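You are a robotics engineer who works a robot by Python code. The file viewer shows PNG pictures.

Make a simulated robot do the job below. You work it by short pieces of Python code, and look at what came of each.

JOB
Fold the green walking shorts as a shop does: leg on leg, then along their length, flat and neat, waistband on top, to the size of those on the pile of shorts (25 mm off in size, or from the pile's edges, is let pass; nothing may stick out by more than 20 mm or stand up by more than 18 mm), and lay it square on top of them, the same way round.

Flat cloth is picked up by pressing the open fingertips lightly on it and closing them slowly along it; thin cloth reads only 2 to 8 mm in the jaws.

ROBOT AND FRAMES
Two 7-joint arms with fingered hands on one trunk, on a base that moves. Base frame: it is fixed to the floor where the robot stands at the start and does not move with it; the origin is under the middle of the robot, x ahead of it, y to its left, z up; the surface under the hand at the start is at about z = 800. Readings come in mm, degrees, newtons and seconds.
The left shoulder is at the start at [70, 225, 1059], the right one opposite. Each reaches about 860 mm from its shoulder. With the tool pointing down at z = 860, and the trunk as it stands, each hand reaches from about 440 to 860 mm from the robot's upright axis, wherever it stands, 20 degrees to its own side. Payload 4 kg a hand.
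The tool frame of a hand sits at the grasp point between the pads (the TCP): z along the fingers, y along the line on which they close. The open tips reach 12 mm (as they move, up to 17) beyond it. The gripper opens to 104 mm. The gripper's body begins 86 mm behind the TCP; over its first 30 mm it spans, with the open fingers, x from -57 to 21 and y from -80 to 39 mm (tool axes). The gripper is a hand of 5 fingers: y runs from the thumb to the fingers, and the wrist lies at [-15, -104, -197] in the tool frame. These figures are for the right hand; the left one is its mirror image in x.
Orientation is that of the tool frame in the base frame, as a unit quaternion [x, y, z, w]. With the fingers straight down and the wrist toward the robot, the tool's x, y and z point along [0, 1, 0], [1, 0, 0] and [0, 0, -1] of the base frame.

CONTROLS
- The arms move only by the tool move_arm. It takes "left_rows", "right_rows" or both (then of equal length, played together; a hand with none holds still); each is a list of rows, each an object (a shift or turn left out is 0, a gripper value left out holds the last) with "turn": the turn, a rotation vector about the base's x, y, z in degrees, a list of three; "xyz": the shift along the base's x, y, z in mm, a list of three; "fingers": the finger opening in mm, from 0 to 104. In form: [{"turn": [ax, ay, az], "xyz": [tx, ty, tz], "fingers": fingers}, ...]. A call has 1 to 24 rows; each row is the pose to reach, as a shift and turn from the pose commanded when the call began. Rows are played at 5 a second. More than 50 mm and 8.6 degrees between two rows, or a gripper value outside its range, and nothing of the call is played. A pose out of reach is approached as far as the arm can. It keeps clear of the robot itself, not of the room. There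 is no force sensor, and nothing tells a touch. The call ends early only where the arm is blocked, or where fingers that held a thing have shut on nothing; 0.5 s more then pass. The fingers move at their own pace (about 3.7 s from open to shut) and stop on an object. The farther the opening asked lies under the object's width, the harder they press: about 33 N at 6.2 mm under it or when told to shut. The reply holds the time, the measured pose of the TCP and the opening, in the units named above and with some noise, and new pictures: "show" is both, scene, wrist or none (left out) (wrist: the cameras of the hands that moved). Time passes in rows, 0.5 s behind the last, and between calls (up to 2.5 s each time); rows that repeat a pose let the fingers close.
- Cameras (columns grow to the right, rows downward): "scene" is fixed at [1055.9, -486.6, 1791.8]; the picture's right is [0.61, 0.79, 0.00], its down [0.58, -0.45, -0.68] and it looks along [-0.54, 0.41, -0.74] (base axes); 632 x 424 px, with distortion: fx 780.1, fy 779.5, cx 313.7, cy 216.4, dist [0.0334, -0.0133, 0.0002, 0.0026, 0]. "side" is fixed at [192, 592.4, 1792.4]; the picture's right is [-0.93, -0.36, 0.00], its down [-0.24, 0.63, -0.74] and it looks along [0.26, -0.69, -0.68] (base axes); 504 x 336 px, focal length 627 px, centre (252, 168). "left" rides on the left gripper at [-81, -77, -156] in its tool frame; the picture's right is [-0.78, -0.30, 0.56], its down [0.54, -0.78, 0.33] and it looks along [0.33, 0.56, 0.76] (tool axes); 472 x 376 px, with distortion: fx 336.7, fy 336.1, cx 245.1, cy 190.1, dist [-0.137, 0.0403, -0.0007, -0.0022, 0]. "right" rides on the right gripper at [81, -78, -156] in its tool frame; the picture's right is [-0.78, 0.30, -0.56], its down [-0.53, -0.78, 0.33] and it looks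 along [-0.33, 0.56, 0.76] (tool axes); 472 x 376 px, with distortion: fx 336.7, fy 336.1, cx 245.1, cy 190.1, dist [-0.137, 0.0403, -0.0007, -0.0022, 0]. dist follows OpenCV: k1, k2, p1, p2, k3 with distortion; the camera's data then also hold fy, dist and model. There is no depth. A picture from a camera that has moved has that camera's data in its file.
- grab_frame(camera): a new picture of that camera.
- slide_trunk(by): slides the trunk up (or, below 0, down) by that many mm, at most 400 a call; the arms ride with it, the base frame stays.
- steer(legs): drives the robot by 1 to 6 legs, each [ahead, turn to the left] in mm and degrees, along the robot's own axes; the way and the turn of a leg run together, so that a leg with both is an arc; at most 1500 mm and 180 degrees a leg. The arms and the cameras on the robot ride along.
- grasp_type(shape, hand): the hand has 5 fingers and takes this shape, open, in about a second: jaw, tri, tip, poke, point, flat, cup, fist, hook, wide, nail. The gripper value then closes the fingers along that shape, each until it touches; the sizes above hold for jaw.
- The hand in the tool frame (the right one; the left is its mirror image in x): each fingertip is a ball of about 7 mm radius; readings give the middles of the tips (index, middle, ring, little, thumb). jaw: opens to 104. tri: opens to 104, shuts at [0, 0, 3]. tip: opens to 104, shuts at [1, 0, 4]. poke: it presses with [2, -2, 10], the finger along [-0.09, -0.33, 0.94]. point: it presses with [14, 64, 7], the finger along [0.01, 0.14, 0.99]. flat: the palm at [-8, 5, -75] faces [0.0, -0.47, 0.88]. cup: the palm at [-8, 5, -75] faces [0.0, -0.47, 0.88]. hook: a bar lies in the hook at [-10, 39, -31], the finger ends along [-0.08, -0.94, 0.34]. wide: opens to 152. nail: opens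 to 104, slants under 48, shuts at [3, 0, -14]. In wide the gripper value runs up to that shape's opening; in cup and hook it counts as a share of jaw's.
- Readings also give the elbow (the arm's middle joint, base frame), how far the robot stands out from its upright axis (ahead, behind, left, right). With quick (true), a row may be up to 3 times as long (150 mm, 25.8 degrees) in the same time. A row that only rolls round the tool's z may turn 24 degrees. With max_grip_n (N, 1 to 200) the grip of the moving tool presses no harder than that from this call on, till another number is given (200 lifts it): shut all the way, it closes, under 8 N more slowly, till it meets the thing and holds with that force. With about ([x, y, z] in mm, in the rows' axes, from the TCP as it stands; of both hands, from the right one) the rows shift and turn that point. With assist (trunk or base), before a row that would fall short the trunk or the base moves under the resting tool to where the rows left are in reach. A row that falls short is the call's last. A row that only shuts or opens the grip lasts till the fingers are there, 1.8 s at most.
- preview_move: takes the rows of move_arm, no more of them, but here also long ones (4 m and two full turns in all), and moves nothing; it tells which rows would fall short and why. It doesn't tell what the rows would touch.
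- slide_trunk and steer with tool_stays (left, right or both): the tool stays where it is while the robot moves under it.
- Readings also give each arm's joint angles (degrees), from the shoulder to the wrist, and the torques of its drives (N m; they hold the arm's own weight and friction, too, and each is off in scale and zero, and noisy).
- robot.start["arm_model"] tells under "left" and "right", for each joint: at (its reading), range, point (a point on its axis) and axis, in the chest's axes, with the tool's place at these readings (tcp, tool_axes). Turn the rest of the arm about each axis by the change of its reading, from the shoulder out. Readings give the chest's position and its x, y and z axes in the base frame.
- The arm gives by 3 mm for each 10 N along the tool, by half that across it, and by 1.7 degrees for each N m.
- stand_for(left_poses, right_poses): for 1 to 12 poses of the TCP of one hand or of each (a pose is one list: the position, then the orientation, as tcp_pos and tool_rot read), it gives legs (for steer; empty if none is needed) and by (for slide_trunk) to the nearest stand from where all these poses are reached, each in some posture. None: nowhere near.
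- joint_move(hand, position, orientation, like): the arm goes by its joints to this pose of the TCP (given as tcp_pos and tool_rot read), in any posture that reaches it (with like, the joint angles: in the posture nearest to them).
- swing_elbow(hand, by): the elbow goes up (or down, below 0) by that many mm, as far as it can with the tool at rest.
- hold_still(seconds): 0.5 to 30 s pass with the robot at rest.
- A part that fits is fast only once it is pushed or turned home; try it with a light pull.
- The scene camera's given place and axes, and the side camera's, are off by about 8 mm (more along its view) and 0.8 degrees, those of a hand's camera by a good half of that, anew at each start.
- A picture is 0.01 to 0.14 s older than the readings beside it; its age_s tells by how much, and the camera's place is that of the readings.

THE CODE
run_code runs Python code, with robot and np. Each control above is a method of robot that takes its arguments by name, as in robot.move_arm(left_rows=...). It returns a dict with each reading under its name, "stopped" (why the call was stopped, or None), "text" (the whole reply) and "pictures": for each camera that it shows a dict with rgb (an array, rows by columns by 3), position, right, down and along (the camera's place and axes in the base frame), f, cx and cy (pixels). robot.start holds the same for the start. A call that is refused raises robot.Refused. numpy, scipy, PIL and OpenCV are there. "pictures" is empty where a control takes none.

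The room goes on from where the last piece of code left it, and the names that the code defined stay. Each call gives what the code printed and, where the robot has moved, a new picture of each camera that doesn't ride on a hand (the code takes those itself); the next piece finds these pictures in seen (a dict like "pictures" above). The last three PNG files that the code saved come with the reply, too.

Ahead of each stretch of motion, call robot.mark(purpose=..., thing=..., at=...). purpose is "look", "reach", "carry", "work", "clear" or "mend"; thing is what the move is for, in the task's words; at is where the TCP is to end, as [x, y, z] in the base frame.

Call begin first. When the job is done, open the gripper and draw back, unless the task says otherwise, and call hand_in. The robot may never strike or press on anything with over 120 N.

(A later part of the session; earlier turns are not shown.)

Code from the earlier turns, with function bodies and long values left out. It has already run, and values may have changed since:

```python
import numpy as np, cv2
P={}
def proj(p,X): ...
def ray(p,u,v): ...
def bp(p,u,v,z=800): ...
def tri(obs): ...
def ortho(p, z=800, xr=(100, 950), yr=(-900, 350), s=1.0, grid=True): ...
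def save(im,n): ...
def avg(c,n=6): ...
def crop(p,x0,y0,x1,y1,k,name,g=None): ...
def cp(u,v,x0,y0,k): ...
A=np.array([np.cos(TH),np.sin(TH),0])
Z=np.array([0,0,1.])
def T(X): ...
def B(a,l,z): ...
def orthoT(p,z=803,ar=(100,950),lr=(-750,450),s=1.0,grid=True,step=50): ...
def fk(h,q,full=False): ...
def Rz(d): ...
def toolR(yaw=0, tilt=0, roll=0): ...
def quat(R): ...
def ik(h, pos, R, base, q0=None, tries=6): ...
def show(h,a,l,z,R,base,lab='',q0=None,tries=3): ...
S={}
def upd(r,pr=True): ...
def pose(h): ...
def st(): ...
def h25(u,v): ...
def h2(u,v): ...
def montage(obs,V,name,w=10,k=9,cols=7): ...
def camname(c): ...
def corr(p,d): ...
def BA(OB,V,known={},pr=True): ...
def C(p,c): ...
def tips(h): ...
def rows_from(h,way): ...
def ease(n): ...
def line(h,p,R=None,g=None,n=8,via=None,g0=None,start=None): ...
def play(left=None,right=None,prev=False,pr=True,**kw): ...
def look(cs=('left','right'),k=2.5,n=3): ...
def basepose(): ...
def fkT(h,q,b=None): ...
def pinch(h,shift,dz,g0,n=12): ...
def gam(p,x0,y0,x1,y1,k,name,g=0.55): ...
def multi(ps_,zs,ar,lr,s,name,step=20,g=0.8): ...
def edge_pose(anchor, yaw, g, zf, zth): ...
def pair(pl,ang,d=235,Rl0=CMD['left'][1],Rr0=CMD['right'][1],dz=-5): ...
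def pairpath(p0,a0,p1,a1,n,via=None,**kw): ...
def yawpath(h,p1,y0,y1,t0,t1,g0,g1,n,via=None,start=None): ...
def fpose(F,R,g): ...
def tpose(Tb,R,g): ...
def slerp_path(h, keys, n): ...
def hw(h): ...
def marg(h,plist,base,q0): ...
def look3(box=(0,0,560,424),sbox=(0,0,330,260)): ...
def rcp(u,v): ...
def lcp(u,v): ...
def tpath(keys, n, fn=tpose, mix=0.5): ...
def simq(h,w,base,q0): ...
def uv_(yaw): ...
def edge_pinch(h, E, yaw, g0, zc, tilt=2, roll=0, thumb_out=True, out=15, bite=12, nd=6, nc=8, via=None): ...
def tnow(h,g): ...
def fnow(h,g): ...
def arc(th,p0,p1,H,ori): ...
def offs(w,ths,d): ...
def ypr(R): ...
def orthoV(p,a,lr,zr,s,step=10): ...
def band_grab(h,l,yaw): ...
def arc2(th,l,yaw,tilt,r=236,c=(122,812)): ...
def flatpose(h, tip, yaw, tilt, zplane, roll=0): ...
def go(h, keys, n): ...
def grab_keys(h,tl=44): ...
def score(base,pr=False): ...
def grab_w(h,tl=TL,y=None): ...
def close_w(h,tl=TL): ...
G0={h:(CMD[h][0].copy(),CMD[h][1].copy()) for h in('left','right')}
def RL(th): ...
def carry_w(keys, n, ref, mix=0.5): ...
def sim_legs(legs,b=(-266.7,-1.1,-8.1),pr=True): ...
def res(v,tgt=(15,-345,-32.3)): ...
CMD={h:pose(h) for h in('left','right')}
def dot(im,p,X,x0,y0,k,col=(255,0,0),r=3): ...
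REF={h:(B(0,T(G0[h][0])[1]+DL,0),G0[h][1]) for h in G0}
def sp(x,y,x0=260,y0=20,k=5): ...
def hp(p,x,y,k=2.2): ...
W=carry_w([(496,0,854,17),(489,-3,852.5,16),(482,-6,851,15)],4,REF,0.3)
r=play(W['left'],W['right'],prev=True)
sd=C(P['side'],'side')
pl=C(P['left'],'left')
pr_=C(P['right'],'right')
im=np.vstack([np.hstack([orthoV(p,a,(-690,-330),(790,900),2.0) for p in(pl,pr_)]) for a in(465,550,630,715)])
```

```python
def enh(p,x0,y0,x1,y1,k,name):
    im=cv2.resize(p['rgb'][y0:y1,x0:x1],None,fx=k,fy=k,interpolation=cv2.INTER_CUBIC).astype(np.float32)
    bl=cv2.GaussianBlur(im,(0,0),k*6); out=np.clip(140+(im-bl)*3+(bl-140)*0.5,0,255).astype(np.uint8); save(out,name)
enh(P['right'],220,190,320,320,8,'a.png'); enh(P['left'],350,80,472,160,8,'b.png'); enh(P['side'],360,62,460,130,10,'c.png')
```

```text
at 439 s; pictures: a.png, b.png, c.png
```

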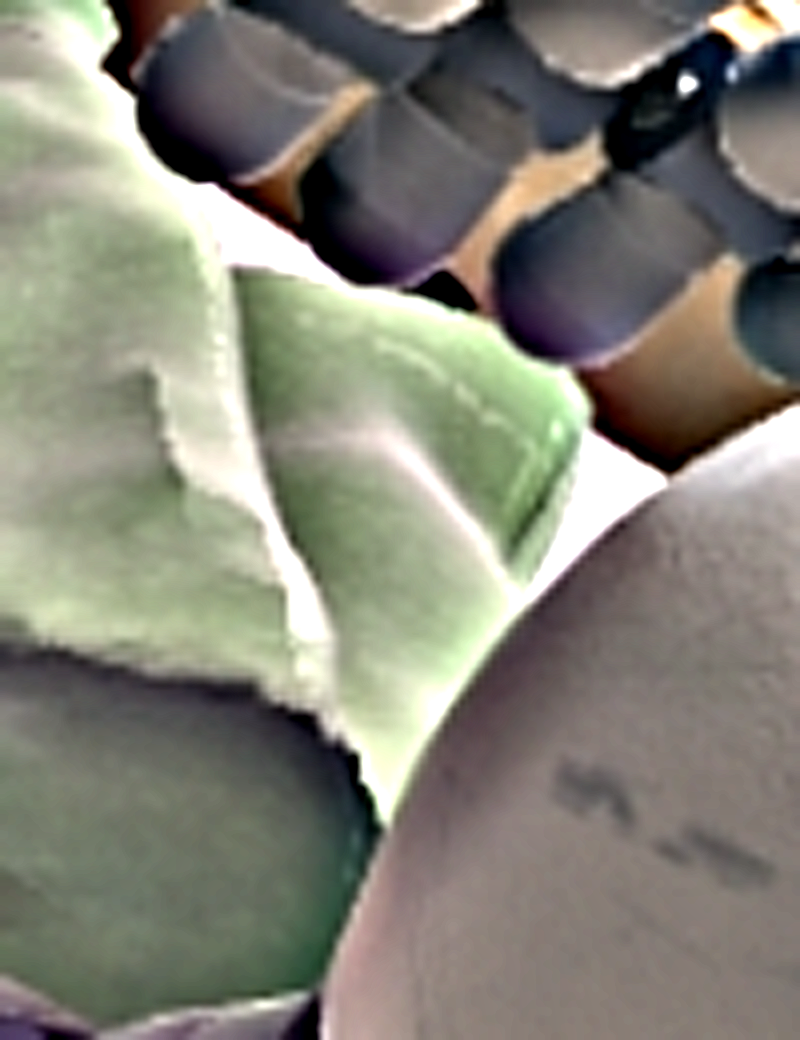

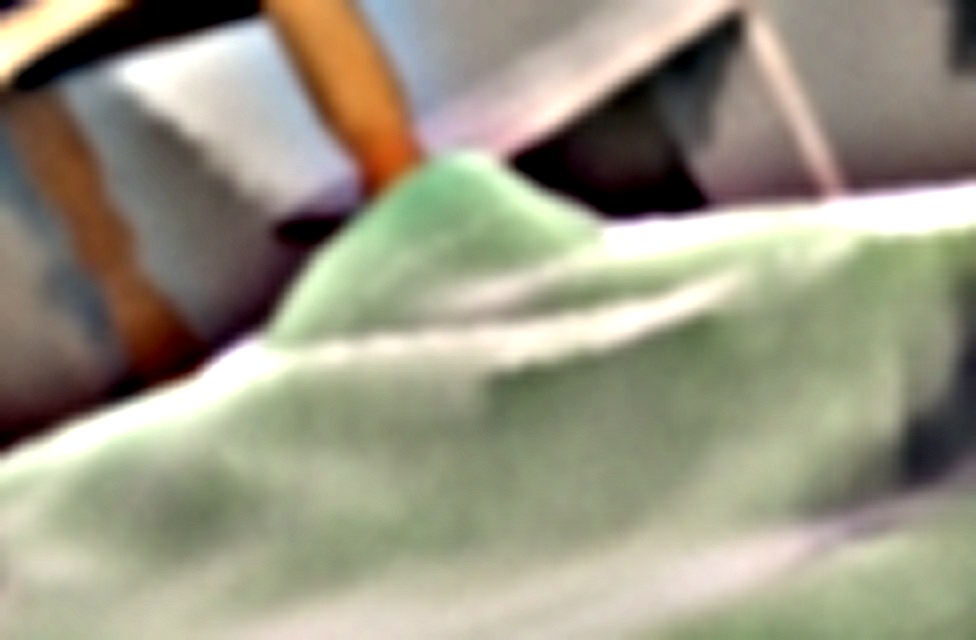

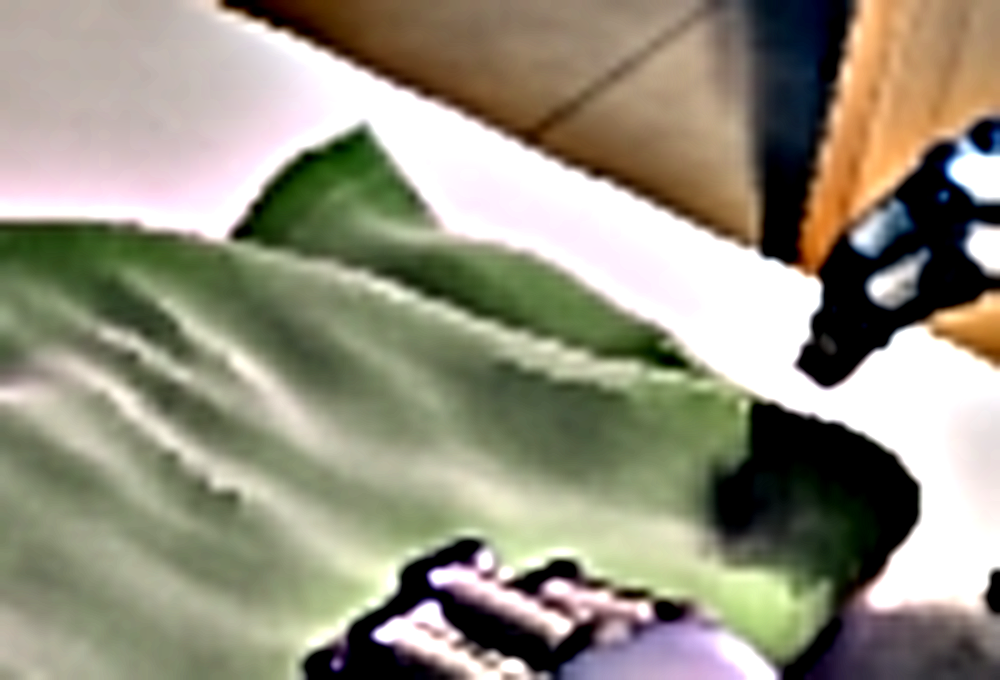

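```python
TS=np.array([[6,7,4],[-11,7,4],[-27,8,0],[-42,10,-12],[0,-8,3]],float)
def tipsat(h,p,R,g):
    t=TS.copy(); t[:4,1]+=g/2; t[4,1]-=g/2
    if h=='left': t[:,0]*=-1
    return [np.round(T(p+R@x),1).tolist() for x in t]
for roll in(-8,8):
    p,R,g=fpose(B(620,-611,832),toolR(8,4,roll),12); print(roll,tipsat('right',p,R,g))
    show('right',*np.round(T(p)),R,(16,-346,-32.1,1303),'',S['right_joint angles'],1)
```

```text
-8 [[619.2, -605.1, 831.2], [621.4, -621.8, 833.5], [624.1, -636.9, 839.8], [626.9, -649.8, 853.8], [593.2, -614.6, 831.1]]
 right (np.float64(607.0), np.float64(-612.0), np.float64(835.0)) err 0.0 margin 19 [ 49.  -4. -66.  47.  27. -40.  12.] elbow [ 192. -676. 1096.]
8 [[619.1, -605.1, 832.8], [621.6, -621.8, 830.5], [624.8, -637.9, 832.3], [628.4, -654.1, 842.2], [593.3, -614.9, 831.1]]
 right (np.float64(607.0), np.float64(-613.0), np.float64(835.0)) err 0.0 margin 21 [ 56.  -2. -74.  38.  67. -32.  -6.] elbow [ 204. -695. 1122.]
at 439 s; pictures: none, as the robot has not moved
```

```python
h='right'; y0,t0,r0=ypr(CMD[h][1]); print(np.round([y0,t0,r0],1))
keys=[(*fnow(h,62),y0,t0,r0,62),(500,-590,925,17,28,r0*0.5+4,46),(575,-605,915,11,12,8,26),(618,-611,884,8,5,8,12)]
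w=tpath(keys,11,fn=fpose)
print([np.round(T(p+R@np.array([0,-(g/2+7.5),3.2]))).tolist() for p,R,g in w])
r=play(None,w,prev=True)
if 'every row' in r['text']:
    robot.mark(purpose='work',thing='the upturned hem corner of the green shorts, pressed flat',at=B(607,-618,836).tolist())
    play(None,w); print([np.round(T(t),1).tolist() for t in tips(h)])
    look(('left','right'),k=2.2,n=3); gam(P['side'],285,40,465,180,6,'c.png',0.7)
```

```text
[14.5 43.7  7. ]
[[415.0, -593.0, 871.0], [428.0, -599.0, 885.0], [444.0, -605.0, 896.0], [463.0, -608.0, 902.0], [484.0, -610.0, 906.0], [505.0, -611.0, 907.0], [527.0, -612.0, 908.0], [546.0, -613.0, 906.0], [563.0, -614.0, 900.0], [579.0, -614.0, 891.0], [592.0, -615.0, 882.0]]
every row is in reach
right fingertips at the last pose, as now bent (base frame): [[355.0, -805.0, 888.0], [351.0, -821.0, 886.0], [347.0, -837.0, 887.0], [344.0, -854.0, 897.0], [279.0, -791.0, 881.0]]
t 441.6 stopped None chest [  15.6 -346.2 1303. ] hd -32.1
  left [ 427.1 -393.4  887.6] y [ 0.7  -0.18  0.69] z [ 0.63 -0.29 -0.72] gap 59.9 q [-36.  13. -24. 118. -92. -39. 100.] tq [-1.11, 0.48, 0.72, 6.99, -0.74, -0.03, 0.03] elb [  83.  -42. 1031.]
  right [ 603.7 -613.8  887.9] y [0.99 0.14 0.09] z [ 0.07  0.15 -0.99] gap 11.5 q [ 48.  -1. -48.  53.  45. -48.  -5.] tq [16.89, -3.05, 2.55, 6.22, 0.06, 0.92, 0.05] elb [ 179. -691. 1090.]
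[[611.4, -606.5, 887.1], [616.9, -622.3, 884.1], [620.7, -637.7, 885.4], [625.7, -655.8, 896.2], [598.8, -614.0, 887.4]]
at 442 s; pictures: scene, side, a.png, b.png, c.png
```

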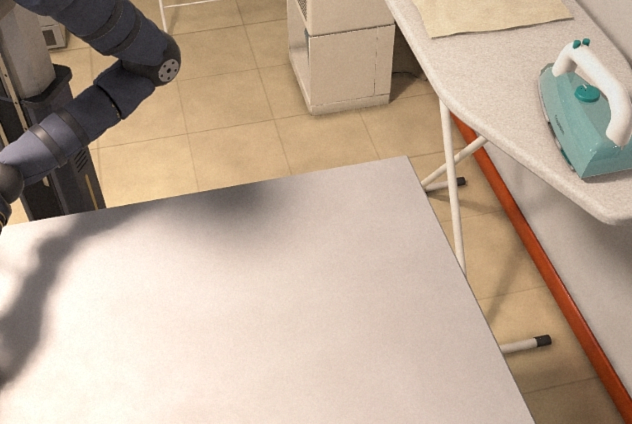

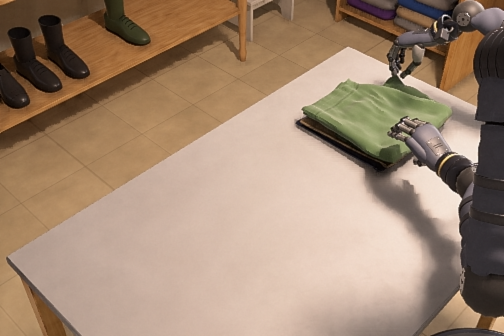

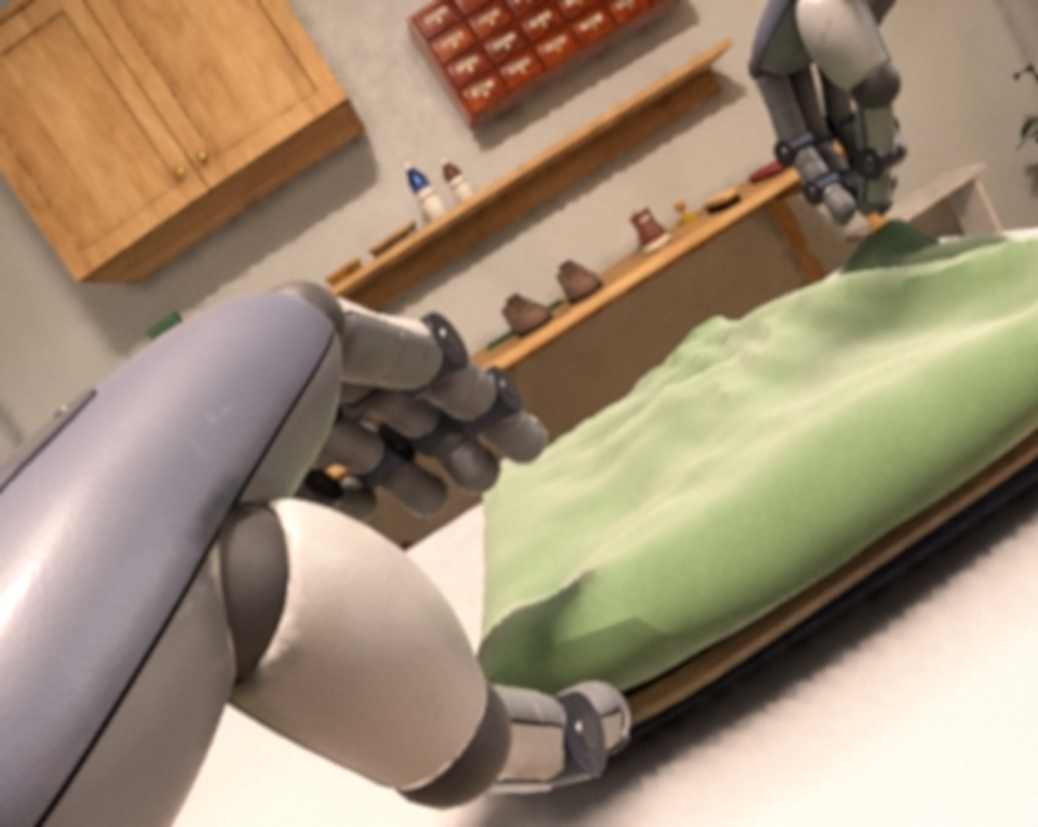

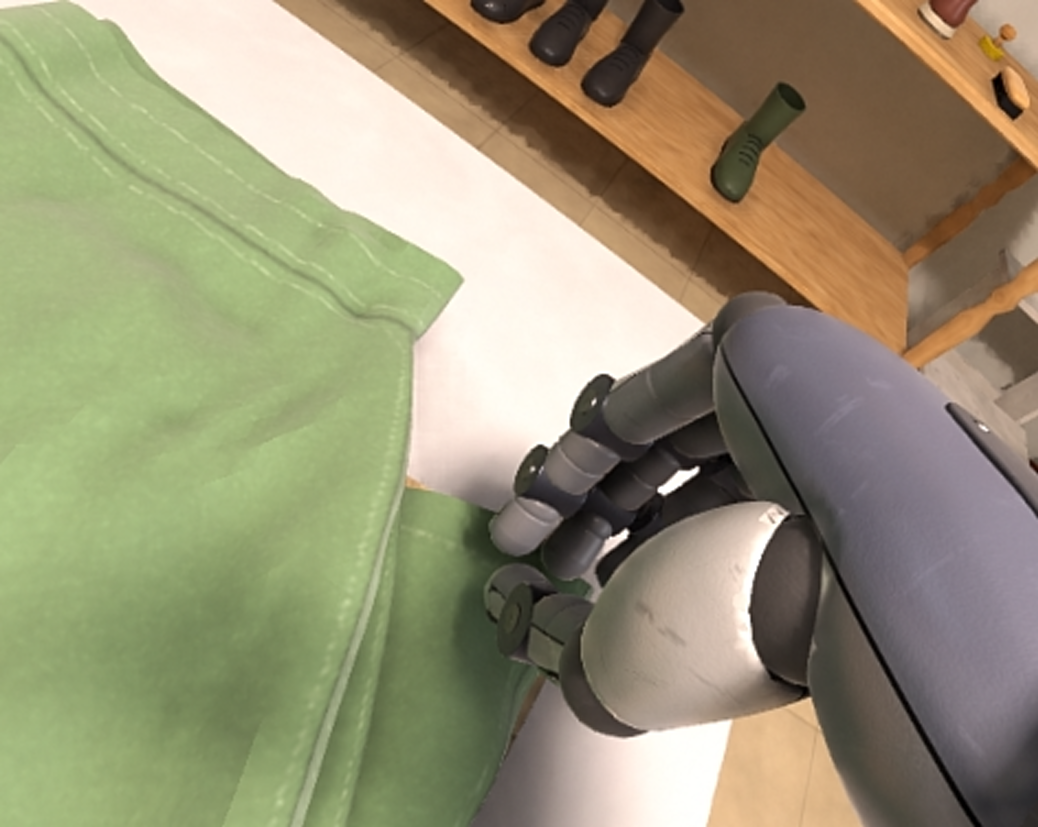

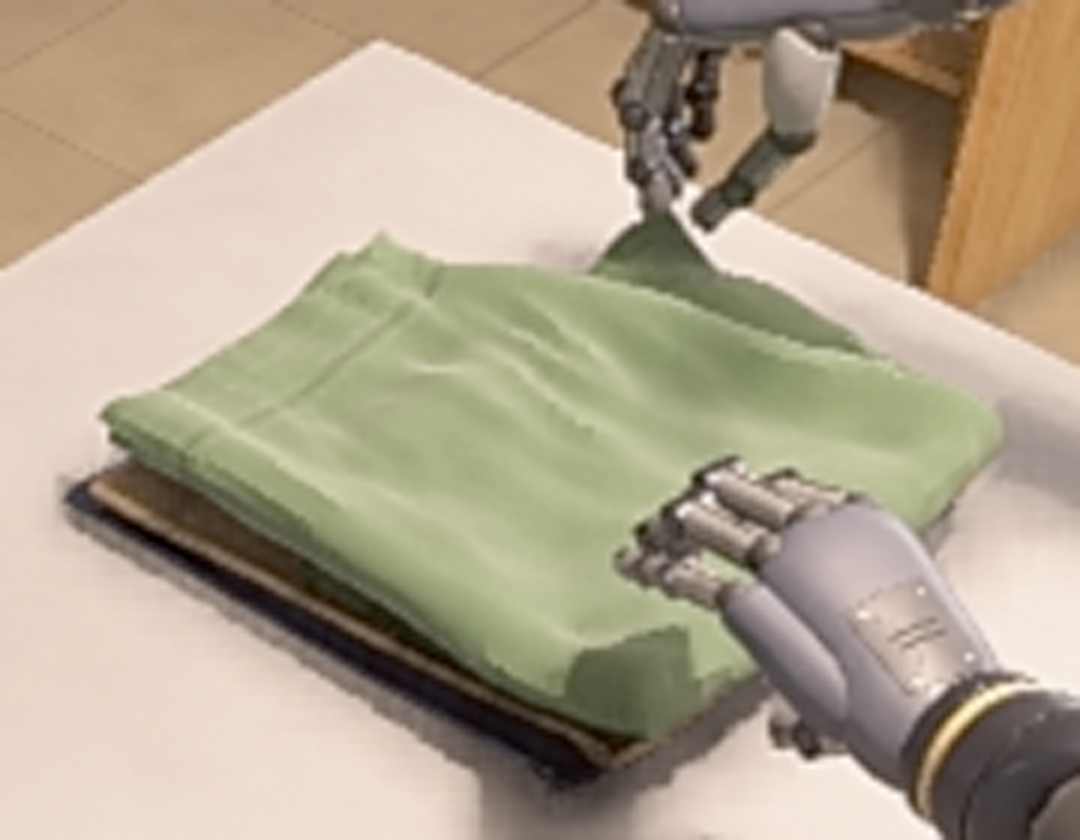

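```python
w=tpath([(618,-611,884,8,5,8,12),(621,-613,858,8,5,8,12),(625,-618,831,8,5,8,12)],6,fn=fpose,mix=0.3)
r=play(None,w,prev=True)
if 'every row' in r['text']:
    play(None,w); print('cmd',np.round(T(CMD[h][0]),1),[np.round(T(t),1).tolist() for t in tips(h)])
    look(('left','right'),k=2.2,n=2); gam(P['side'],285,40,465,180,6,'c.png',0.7)
```

```text
every row is in reach
right fingertips at the last pose, as now bent (base frame): [[330.0, -807.0, 834.0], [328.0, -824.0, 831.0], [326.0, -840.0, 832.0], [323.0, -857.0, 842.0], [316.0, -809.0, 835.0]]
t 443.3 stopped None chest [  15.3 -345.5 1303.2] hd -32.1
  left [ 426.9 -392.8  887.5] y [ 0.7  -0.18  0.69] z [ 0.63 -0.29 -0.72] gap 59.9 q [-36.  13. -24. 117. -92. -39. 100.] tq [-0.73, 0.08, 0.6, 7.16, -0.7, -0.06, -0.03] elb [  83.  -42. 1031.]
  right [ 611.5 -620.4  836.6] y [0.99 0.14 0.1 ] z [ 0.07  0.15 -0.99] gap 9.6 q [ 51.  -4. -58.  36.  59. -36. -14.] tq [15.47, -1.82, 1.79, 3.43, -0.28, 0.65, -0.11] elb [ 199. -681. 1106.]
cmd [ 611.9 -620.4  833.8] [[623.6, -612.5, 835.0], [626.8, -628.7, 832.3], [628.5, -644.3, 834.2], [633.4, -662.4, 845.0], [597.9, -621.2, 832.7]]
at 443 s; pictures: scene, side, a.png, b.png, c.png
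```

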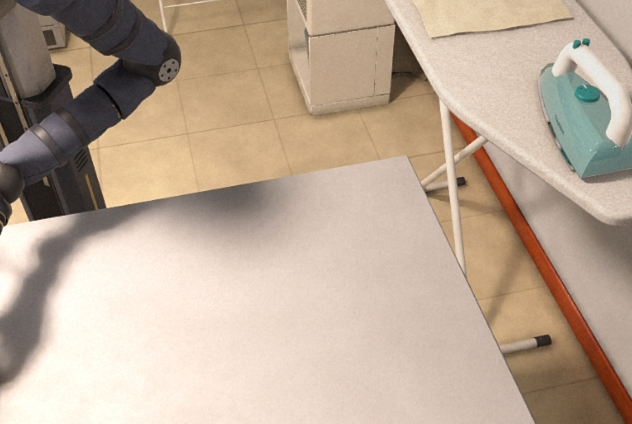

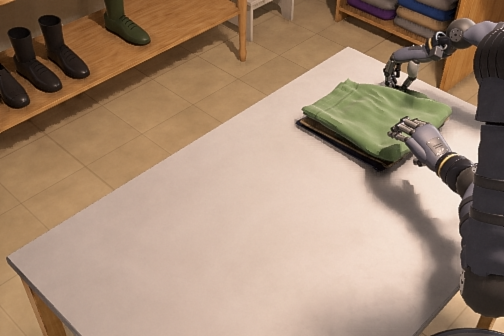

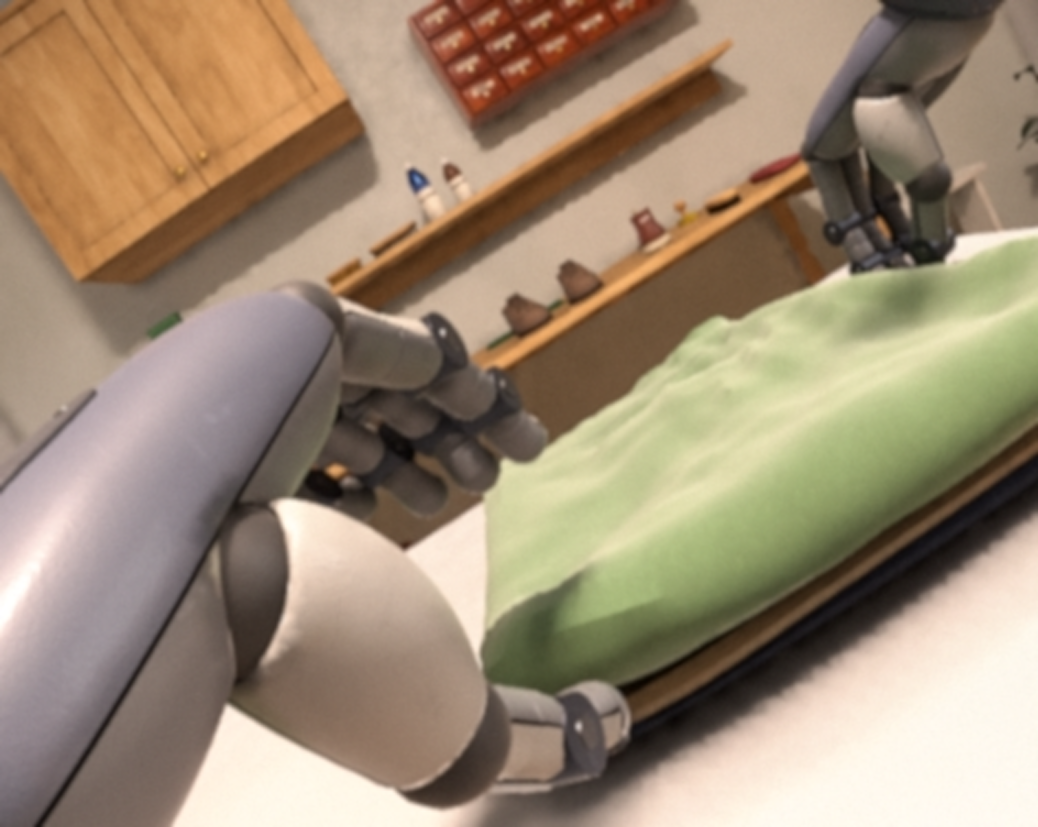

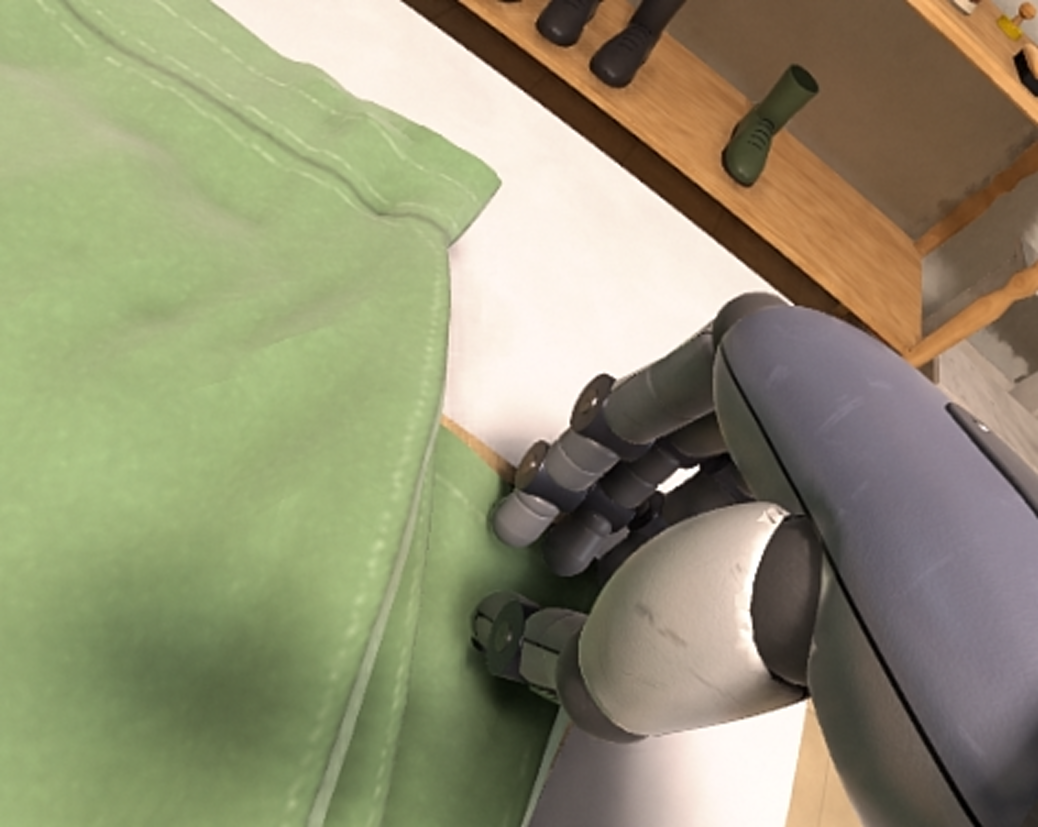

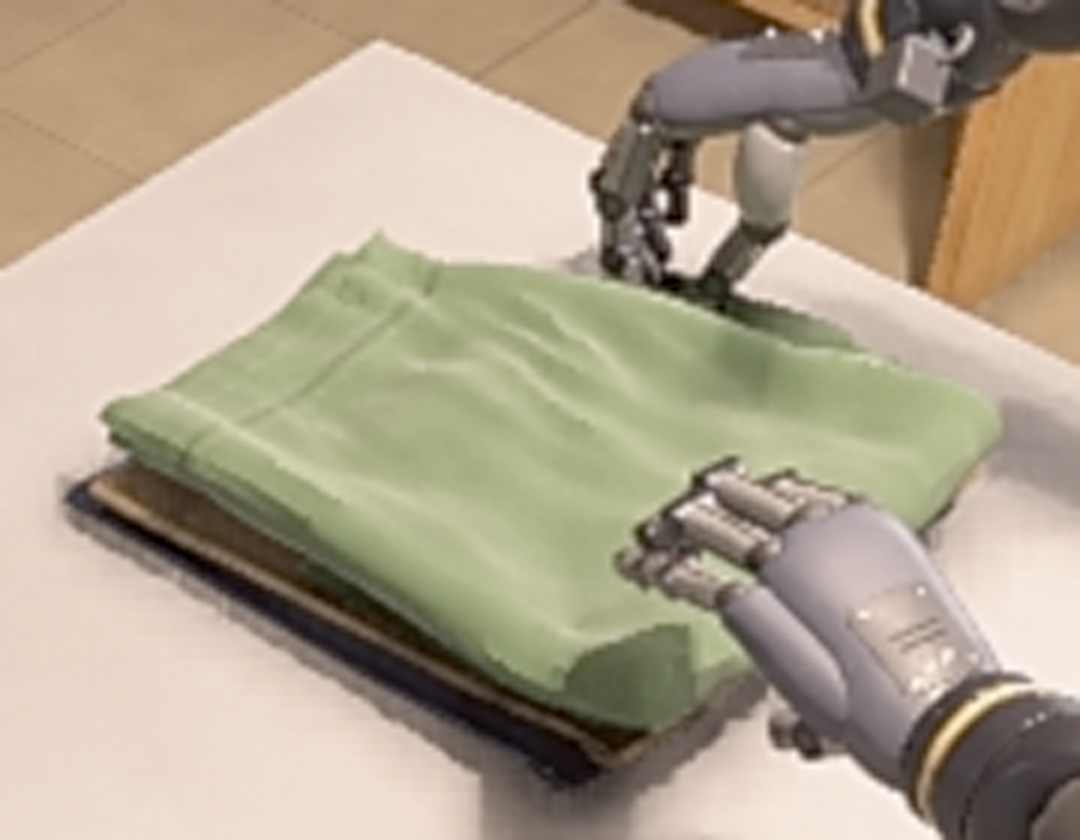

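```python
R=toolR(8,5,8)
w=[fpose(B(a,l,z),R,12) for a,l,z in[(625,-618,827),(625.5,-619,825),(626,-621,824.5),(626,-623,824.5),(626,-623,824.5),(626,-623,824.5)]]
play(None,w); print('cmd',np.round(T(CMD[h][0]),1),[np.round(T(t),1).tolist() for t in tips(h)])
w=tpath([(626,-623,824.5,8,5,8,12),(625,-623,850,8,6,8,12),(610,-606,895,9,12,8,14),(590,-585,915,10,18,8,16)],7,fn=fpose,mix=0.3)
play(None,w)
look(('left','right'),k=2.2,n=4); gam(P['side'],285,40,465,180,6,'c.png',0.7)
```

```text
t 445.1 stopped None chest [  15.5 -345.5 1302.5] hd -32.1
  left [ 427.1 -392.9  887.6] y [ 0.7  -0.18  0.69] z [ 0.63 -0.29 -0.72] gap 59.9 q [-36.  13. -24. 118. -92. -39. 100.] tq [-1.08, -0.36, 0.64, 6.96, -0.74, -0.05, 0.03] elb [  83.  -42. 1030.]
  right [ 613.4 -624.5  829.9] y [0.98 0.14 0.1 ] z [ 0.08  0.15 -0.99] gap 7.4 q [ 54.  -4. -65.  33.  68. -32. -16.] tq [16.31, -1.12, 1.57, 3.0, -0.2, 0.31, -0.06] elb [ 205. -683. 1115.]
cmd [ 612.9 -625.4  827.3] [[619.1, -617.5, 828.2], [624.1, -634.0, 826.7], [622.9, -651.0, 825.6], [625.9, -667.0, 836.4], [608.9, -625.3, 828.5]]
t 447.1 stopped None chest [  15.9 -346.  1302.1] hd -32.1
  left [ 427.3 -393.2  887.6] y [ 0.7  -0.18  0.69] z [ 0.63 -0.29 -0.72] gap 59.9 q [-36.  13. -24. 118. -92. -39. 100.] tq [-1.3, -0.56, 0.67, 6.89, -0.78, -0.07, 0.02] elb [  83.  -42. 1030.]
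  right [ 574.5 -588.7  915.7] y [0.93 0.16 0.32] z [ 0.28  0.19 -0.94] gap 15.2 q [ 47.  14. -65.  75.  42. -33.  15.] tq [16.36, -1.51, 5.61, 4.43, -0.05, 1.12, -0.12] elb [ 129. -754. 1085.]
at 447 s; pictures: scene, side, a.png, b.png, c.png
```

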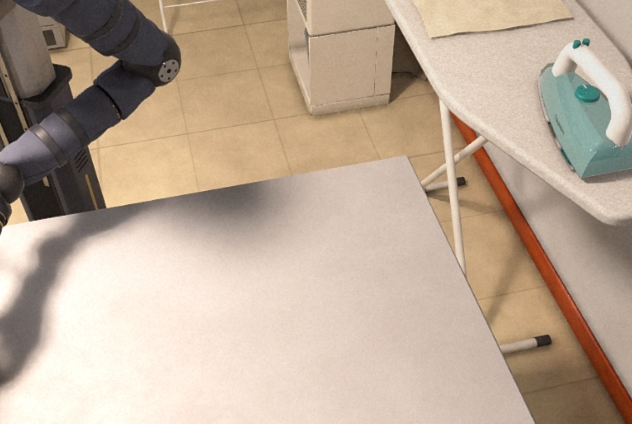

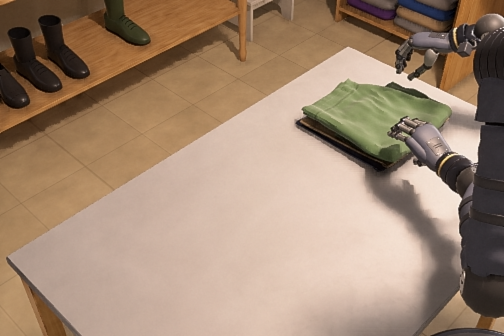

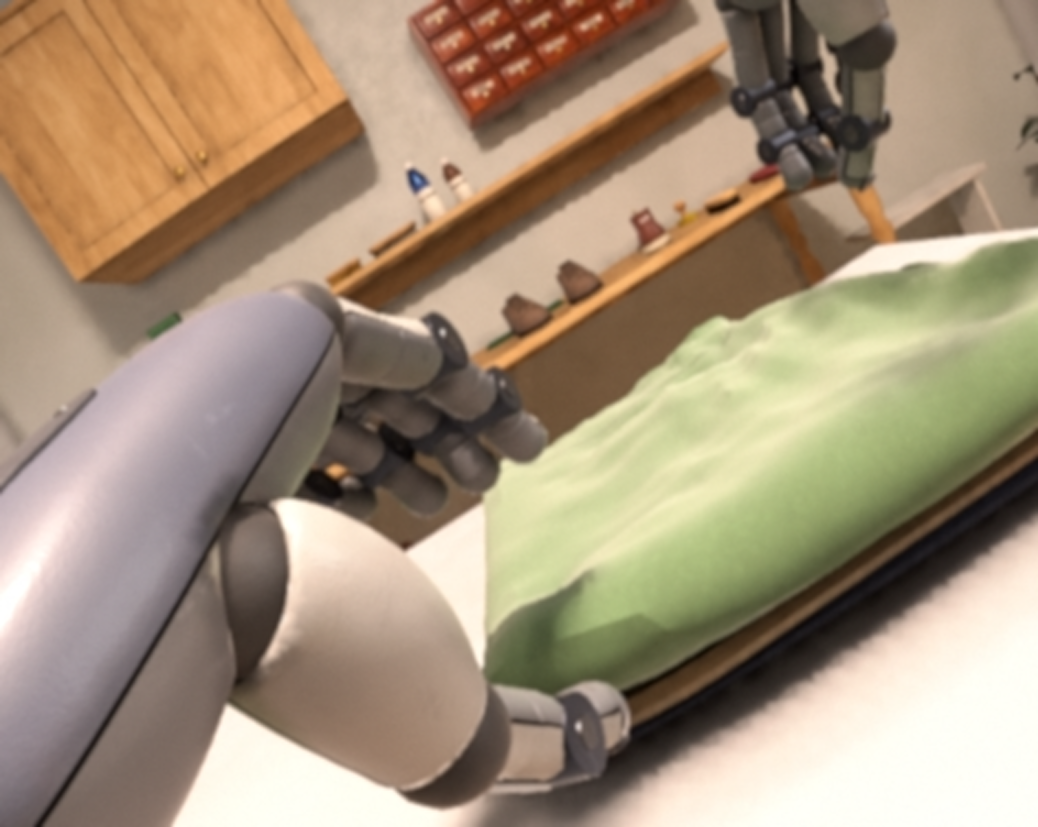

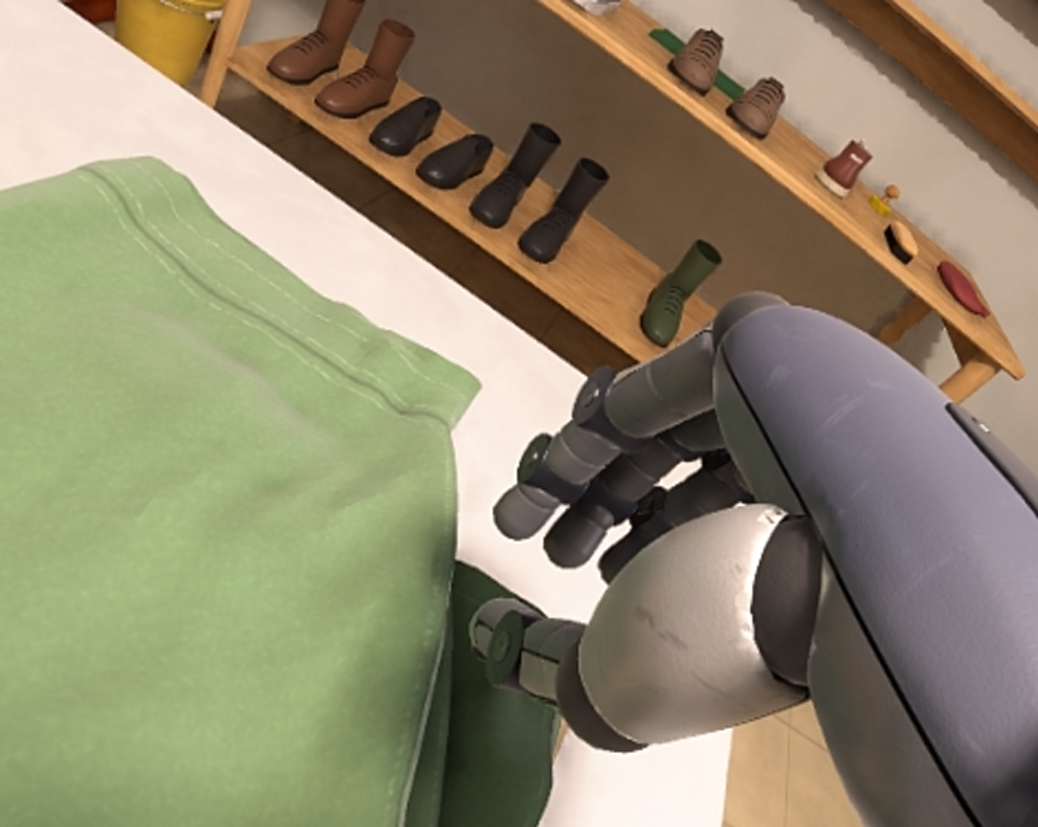

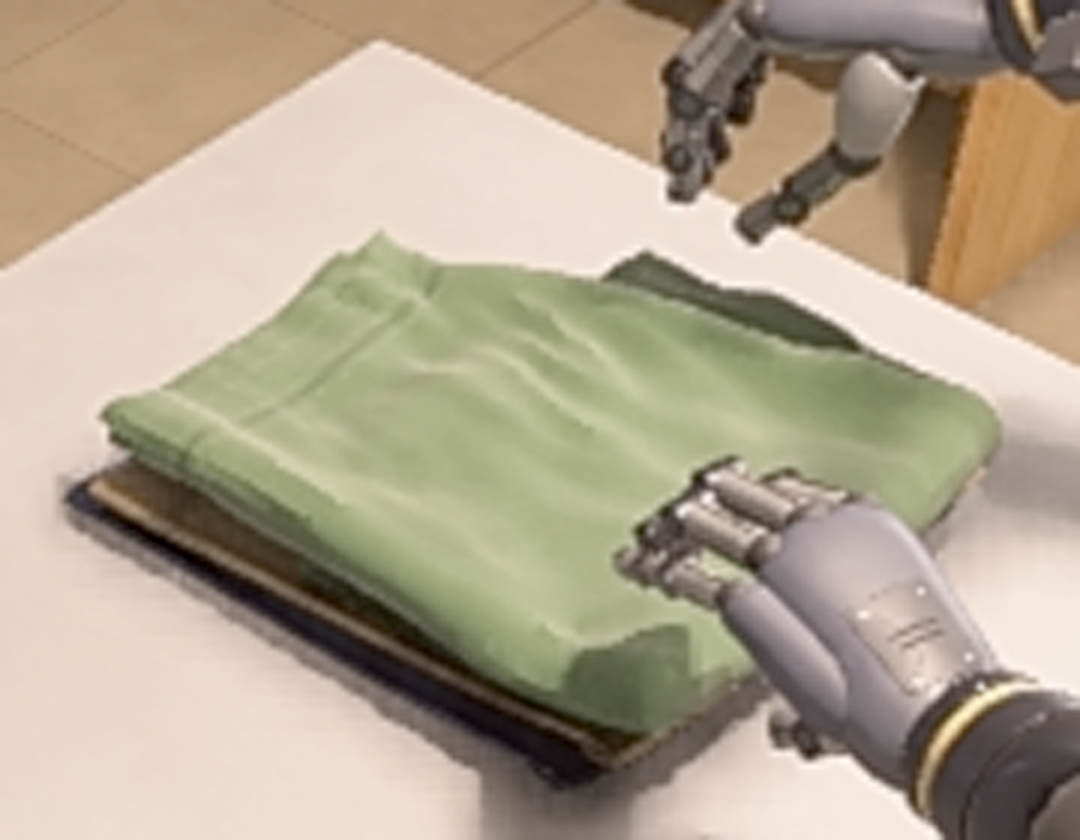

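```python
V1={c:C(P[c],c) for c in('left','right','side')}
X,e=tri([hp(V1['right'],482,384),sp(381,232,285,40,6)]); print('band R',np.round(T(X)),e)
X,e=tri([hp(V1['right'],450,424),sp(443,263,285,40,6)]); print('band R seam',np.round(T(X)),e)
X,e=tri([hp(V1['right'],92,168),sp(196,436,285,40,6)]); print('band L seam',np.round(T(X)),e)
print('hem tip',[np.round(T(bp(*sp(645,251,285,40,6),z))).tolist() for z in(835,842,850)])
for cz in(1302,1230,1170):
    p,R,g=fpose(B(706,-527,832),toolR(5,10,8),12); show('right',*np.round(T(p)),R,(16,-346,-32.1,cz),str(cz),S['right_joint angles'],1)
    p,R,g=fpose(B(706,-395,832),toolR(-10,10,-8),12); show('left',*np.round(T(p)),R,(16,-346,-32.1,cz),str(cz),S['left_joint angles'],2)
    show('left',*np.round(T(CMD['left'][0])),CMD['left'][1],(16,-346,-32.1,cz),'stay',S['left_joint angles'],1)
multi([V1['right']],[850],(480,760),(-680,-330),2.6,'a.png',20)
```

```text
band R [ 719. -553.  849.] [0.4109402863237945, 0.41094028632368906]
band R seam [ 684. -552.  849.] [1.2285920725736261, 1.2285920725736181]
band L seam [ 676. -373.  858.] [1.3315380568443191, 1.3315380568443296]
hem tip [[638.0, -641.0, 835.0], [633.0, -632.0, 842.0], [627.0, -621.0, 850.0]]
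1302 right (np.float64(693.0), np.float64(-529.0), np.float64(834.0)) err 29.1 margin 0 [ 59. -23. -90.  10.  90. -15. -12.] elbow [ 249. -584. 1150.]
1302 left (np.float64(693.0), np.float64(-392.0), np.float64(834.0)) err 0.0 margin 49 [ 12.  26. -16.  87.   3. -50.  46.] elbow [ 339. -115. 1015.]
stay left (np.float64(429.0), np.float64(-393.0), np.float64(886.0)) err 0.0 margin 27 [-30.  23. -33. 117. -86. -50. 101.] elbow [ 139.  -17. 1027.]
1230 right (np.float64(693.0), np.float64(-529.0), np.float64(834.0)) err 4.2 margin 0 [ 66. -23. -90.  13.  89. -24.  -7.] elbow [ 264. -593. 1112.]
1230 left (np.float64(693.0), np.float64(-392.0), np.float64(834.0)) err 0.0 margin 47 [ 15.  32. -17.  97.   9. -61.  47.] elbow [362. -97. 961.]
stay left (np.float64(429.0), np.float64(-393.0), np.float64(886.0)) err 0.0 margin 13 [-32.  24. -32. 131. -76. -52.  85.] elbow [137.  -9. 961.]
1170 right (np.float64(693.0), np.float64(-529.0), np.float64(834.0)) err 0.0 margin 8 [ 69. -15. -80.  31.  65. -33.  12.] elbow [ 261. -641. 1063.]
1170 left (np.float64(693.0), np.float64(-392.0), np.float64(834.0)) err 0.0 margin 40 [ 46.  58. -63. 104.  23. -60.  79.] elbow [ 459.  -38. 1046.]
stay left (np.float64(429.0), np.float64(-393.0), np.float64(886.0)) err 0.0 margin 2 [-32.  22. -31. 142. -67. -54.  70.] elbow [126. -18. 898.]
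at 447 s; pictures: a.png
```

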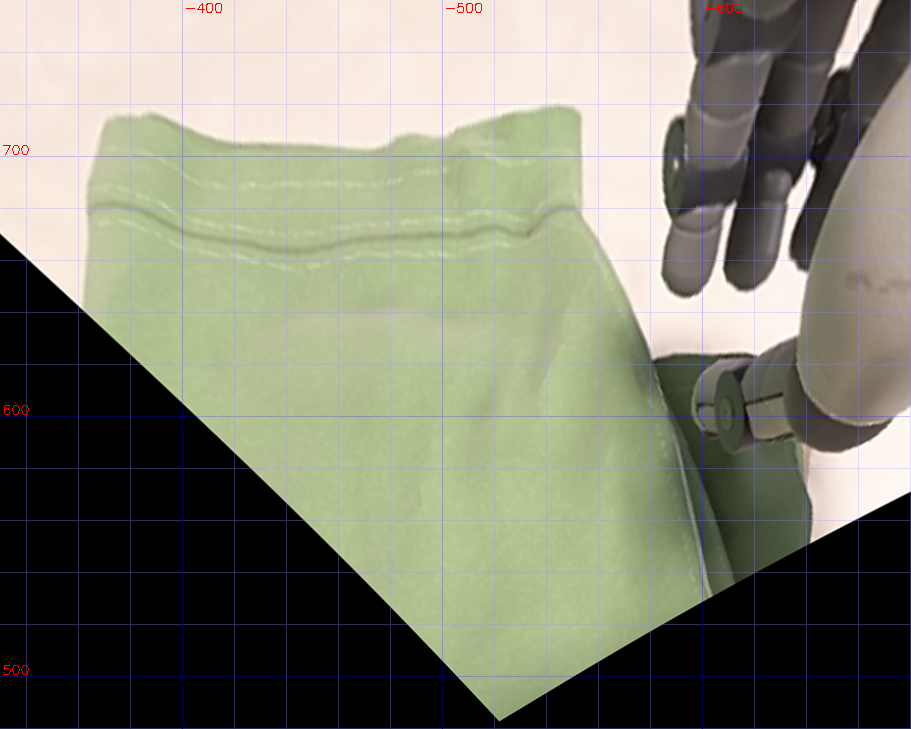

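```python
VIEW={'left':(CMD['left'][0].copy(),CMD['left'][1].copy())}
VIEW['right']=(B(429,-580,886),RL(15)@G0['right'][1])
yl,tl_,rl=ypr(CMD['left'][1]); yr,tr_,rr=ypr(CMD['right'][1])
kl=[(*fnow('left',62),yl,tl_,rl,62),(457,-398,905,-11,26,-8,44),(456,-396,878,-8,12,-8,32),(456,-396,855,-8,10,-8,30),(456,-396,829,-8,10,-8,30)]
kr=[(*fnow('right',16),yr,tr_,rr,16),(510,-580,905,9,14,8,24),(460,-578,880,8,10,8,30),(456,-578,855,8,10,8,30),(456,-578,829,8,10,8,30)]
Wl=tpath(kl,13,fn=fpose,mix=0.4); Wr=tpath(kr,13,fn=fpose,mix=0.4)
for a,b in zip(Wl,Wr): print(tipsat('left',*a)[1],tipsat('left',*a)[4],tipsat('right',*b)[1],tipsat('right',*b)[4],round(float(np.linalg.norm(a[0]+a[1]@np.array([-81,-77,-156])-b[0]-b[1]@np.array([81,-78,-156])))))
r=play(Wl,Wr,prev=True)
```

```text
[461.2, -390.2, 908.5] [402.9, -386.9, 862.6] [581.0, -594.8, 913.3] [548.3, -589.6, 906.0] 240
[460.9, -389.5, 907.8] [402.7, -386.9, 868.1] [568.1, -593.9, 912.5] [534.2, -588.9, 905.1] 221
[460.5, -388.7, 906.5] [403.1, -387.1, 873.3] [554.0, -593.0, 910.9] [518.8, -588.1, 903.6] 200
[460.0, -387.8, 904.6] [404.0, -387.4, 878.1] [539.0, -592.1, 908.7] [502.2, -587.3, 901.4] 177
[459.3, -386.9, 901.0] [405.4, -388.0, 881.2] [523.4, -591.3, 905.9] [485.0, -586.6, 898.7] 153
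[458.5, -385.9, 891.0] [407.7, -388.8, 878.5] [507.4, -590.5, 902.4] [467.2, -585.9, 895.5] 130
[457.9, -385.3, 879.0] [410.0, -389.4, 871.2] [488.9, -589.7, 896.8] [446.3, -585.2, 890.5] 113
[457.8, -385.3, 868.9] [411.1, -389.6, 862.6] [472.0, -589.0, 888.9] [427.2, -584.6, 883.2] 107
[457.8, -385.3, 859.2] [411.8, -389.7, 853.7] [462.2, -588.8, 879.4] [416.3, -584.3, 874.0] 105
[457.8, -385.3, 850.0] [412.0, -389.7, 844.7] [458.8, -588.7, 865.8] [413.0, -584.3, 860.5] 104
[457.8, -385.3, 841.6] [412.0, -389.7, 836.3] [457.8, -588.7, 851.0] [412.0, -584.3, 845.7] 103
[457.8, -385.3, 834.1] [412.0, -389.7, 828.7] [457.8, -588.7, 838.5] [412.0, -584.3, 833.1] 103
[457.8, -385.3, 827.5] [412.0, -389.7, 822.2] [457.8, -588.7, 827.5] [412.0, -584.3, 822.2] 103
every row is in reach
left fingertips at the last pose, as now bent (base frame): [[274.0, -556.0, 833.0], [283.0, -542.0, 831.0], [292.0, -527.0, 832.0], [302.0, -513.0, 843.0], [213.0, -512.0, 820.0]]
right fingertips at the last pose, as now bent (base frame): [[188.0, -703.0, 830.0], [184.0, -719.0, 827.0], [179.0, -736.0, 829.0], [175.0, -752.0, 839.0], [157.0, -701.0, 824.0]]
at 447 s; pictures: scene, side
```

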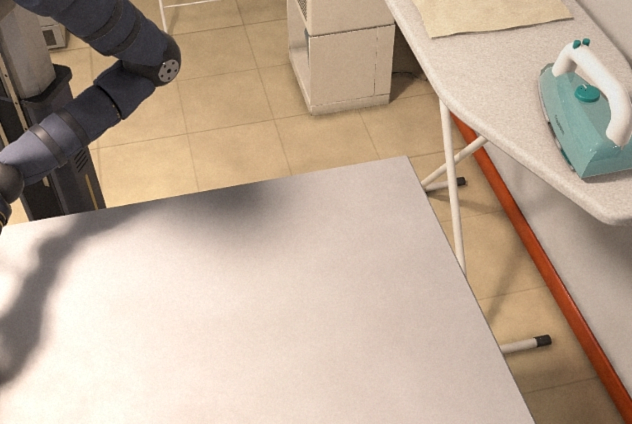

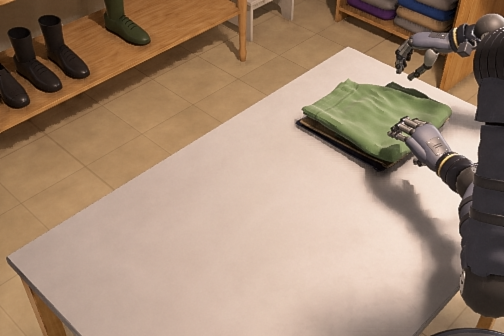

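```python
kl[-1]=(456,-396,831,-8,10,-8,30); kr[-1]=(456,-578,831,8,10,8,30)
Wl=tpath(kl,13,fn=fpose,mix=0.4); Wr=tpath(kr,13,fn=fpose,mix=0.4)
robot.mark(purpose='work',thing='the fold of the green shorts, patted flat',at=Wr[-1][0].tolist())
play(Wl,Wr)
for h in('left','right'): print('cmd',np.round(T(CMD[h][0]),1),[np.round(T(t),1).tolist() for t in tips(h)])
look(('left','right'),k=2.2,n=2); gam(P['side'],285,40,485,200,5,'c.png',0.7)
```

```text
t 450.2 stopped None chest [  15.2 -345.7 1302.7] hd -32.1
  left [ 431.7 -393.   833.2] y [ 0.97 -0.14  0.18] z [ 0.15 -0.16 -0.97] gap 29.2 q [-25.  12. -20. 122. -31. -59.  58.] tq [0.87, 0.0, 1.33, 5.6, -0.52, 0.43, 0.0] elb [ 128.  -75. 1001.]
  right [ 433.3 -581.3  833.7] y [0.97 0.14 0.18] z [ 0.16  0.16 -0.97] gap 28.9 q [ 30.  26. -65.  95.  27. -39.  25.] tq [10.56, 0.59, 3.31, 4.19, -0.11, 0.43, -0.08] elb [  21. -766. 1042.]
cmd [ 433.9 -392.3  831.1] [[451.7, -402.5, 833.1], [455.8, -385.7, 832.3], [458.3, -368.4, 832.7], [461.2, -352.7, 844.0], [409.8, -390.3, 826.6]]
cmd [ 433.9 -581.7  831.1] [[454.2, -571.1, 834.2], [457.2, -588.7, 832.5], [459.7, -605.9, 834.2], [461.7, -621.1, 843.4], [412.3, -584.7, 825.9]]
at 450 s; pictures: scene, side, a.png, b.png, c.png
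```

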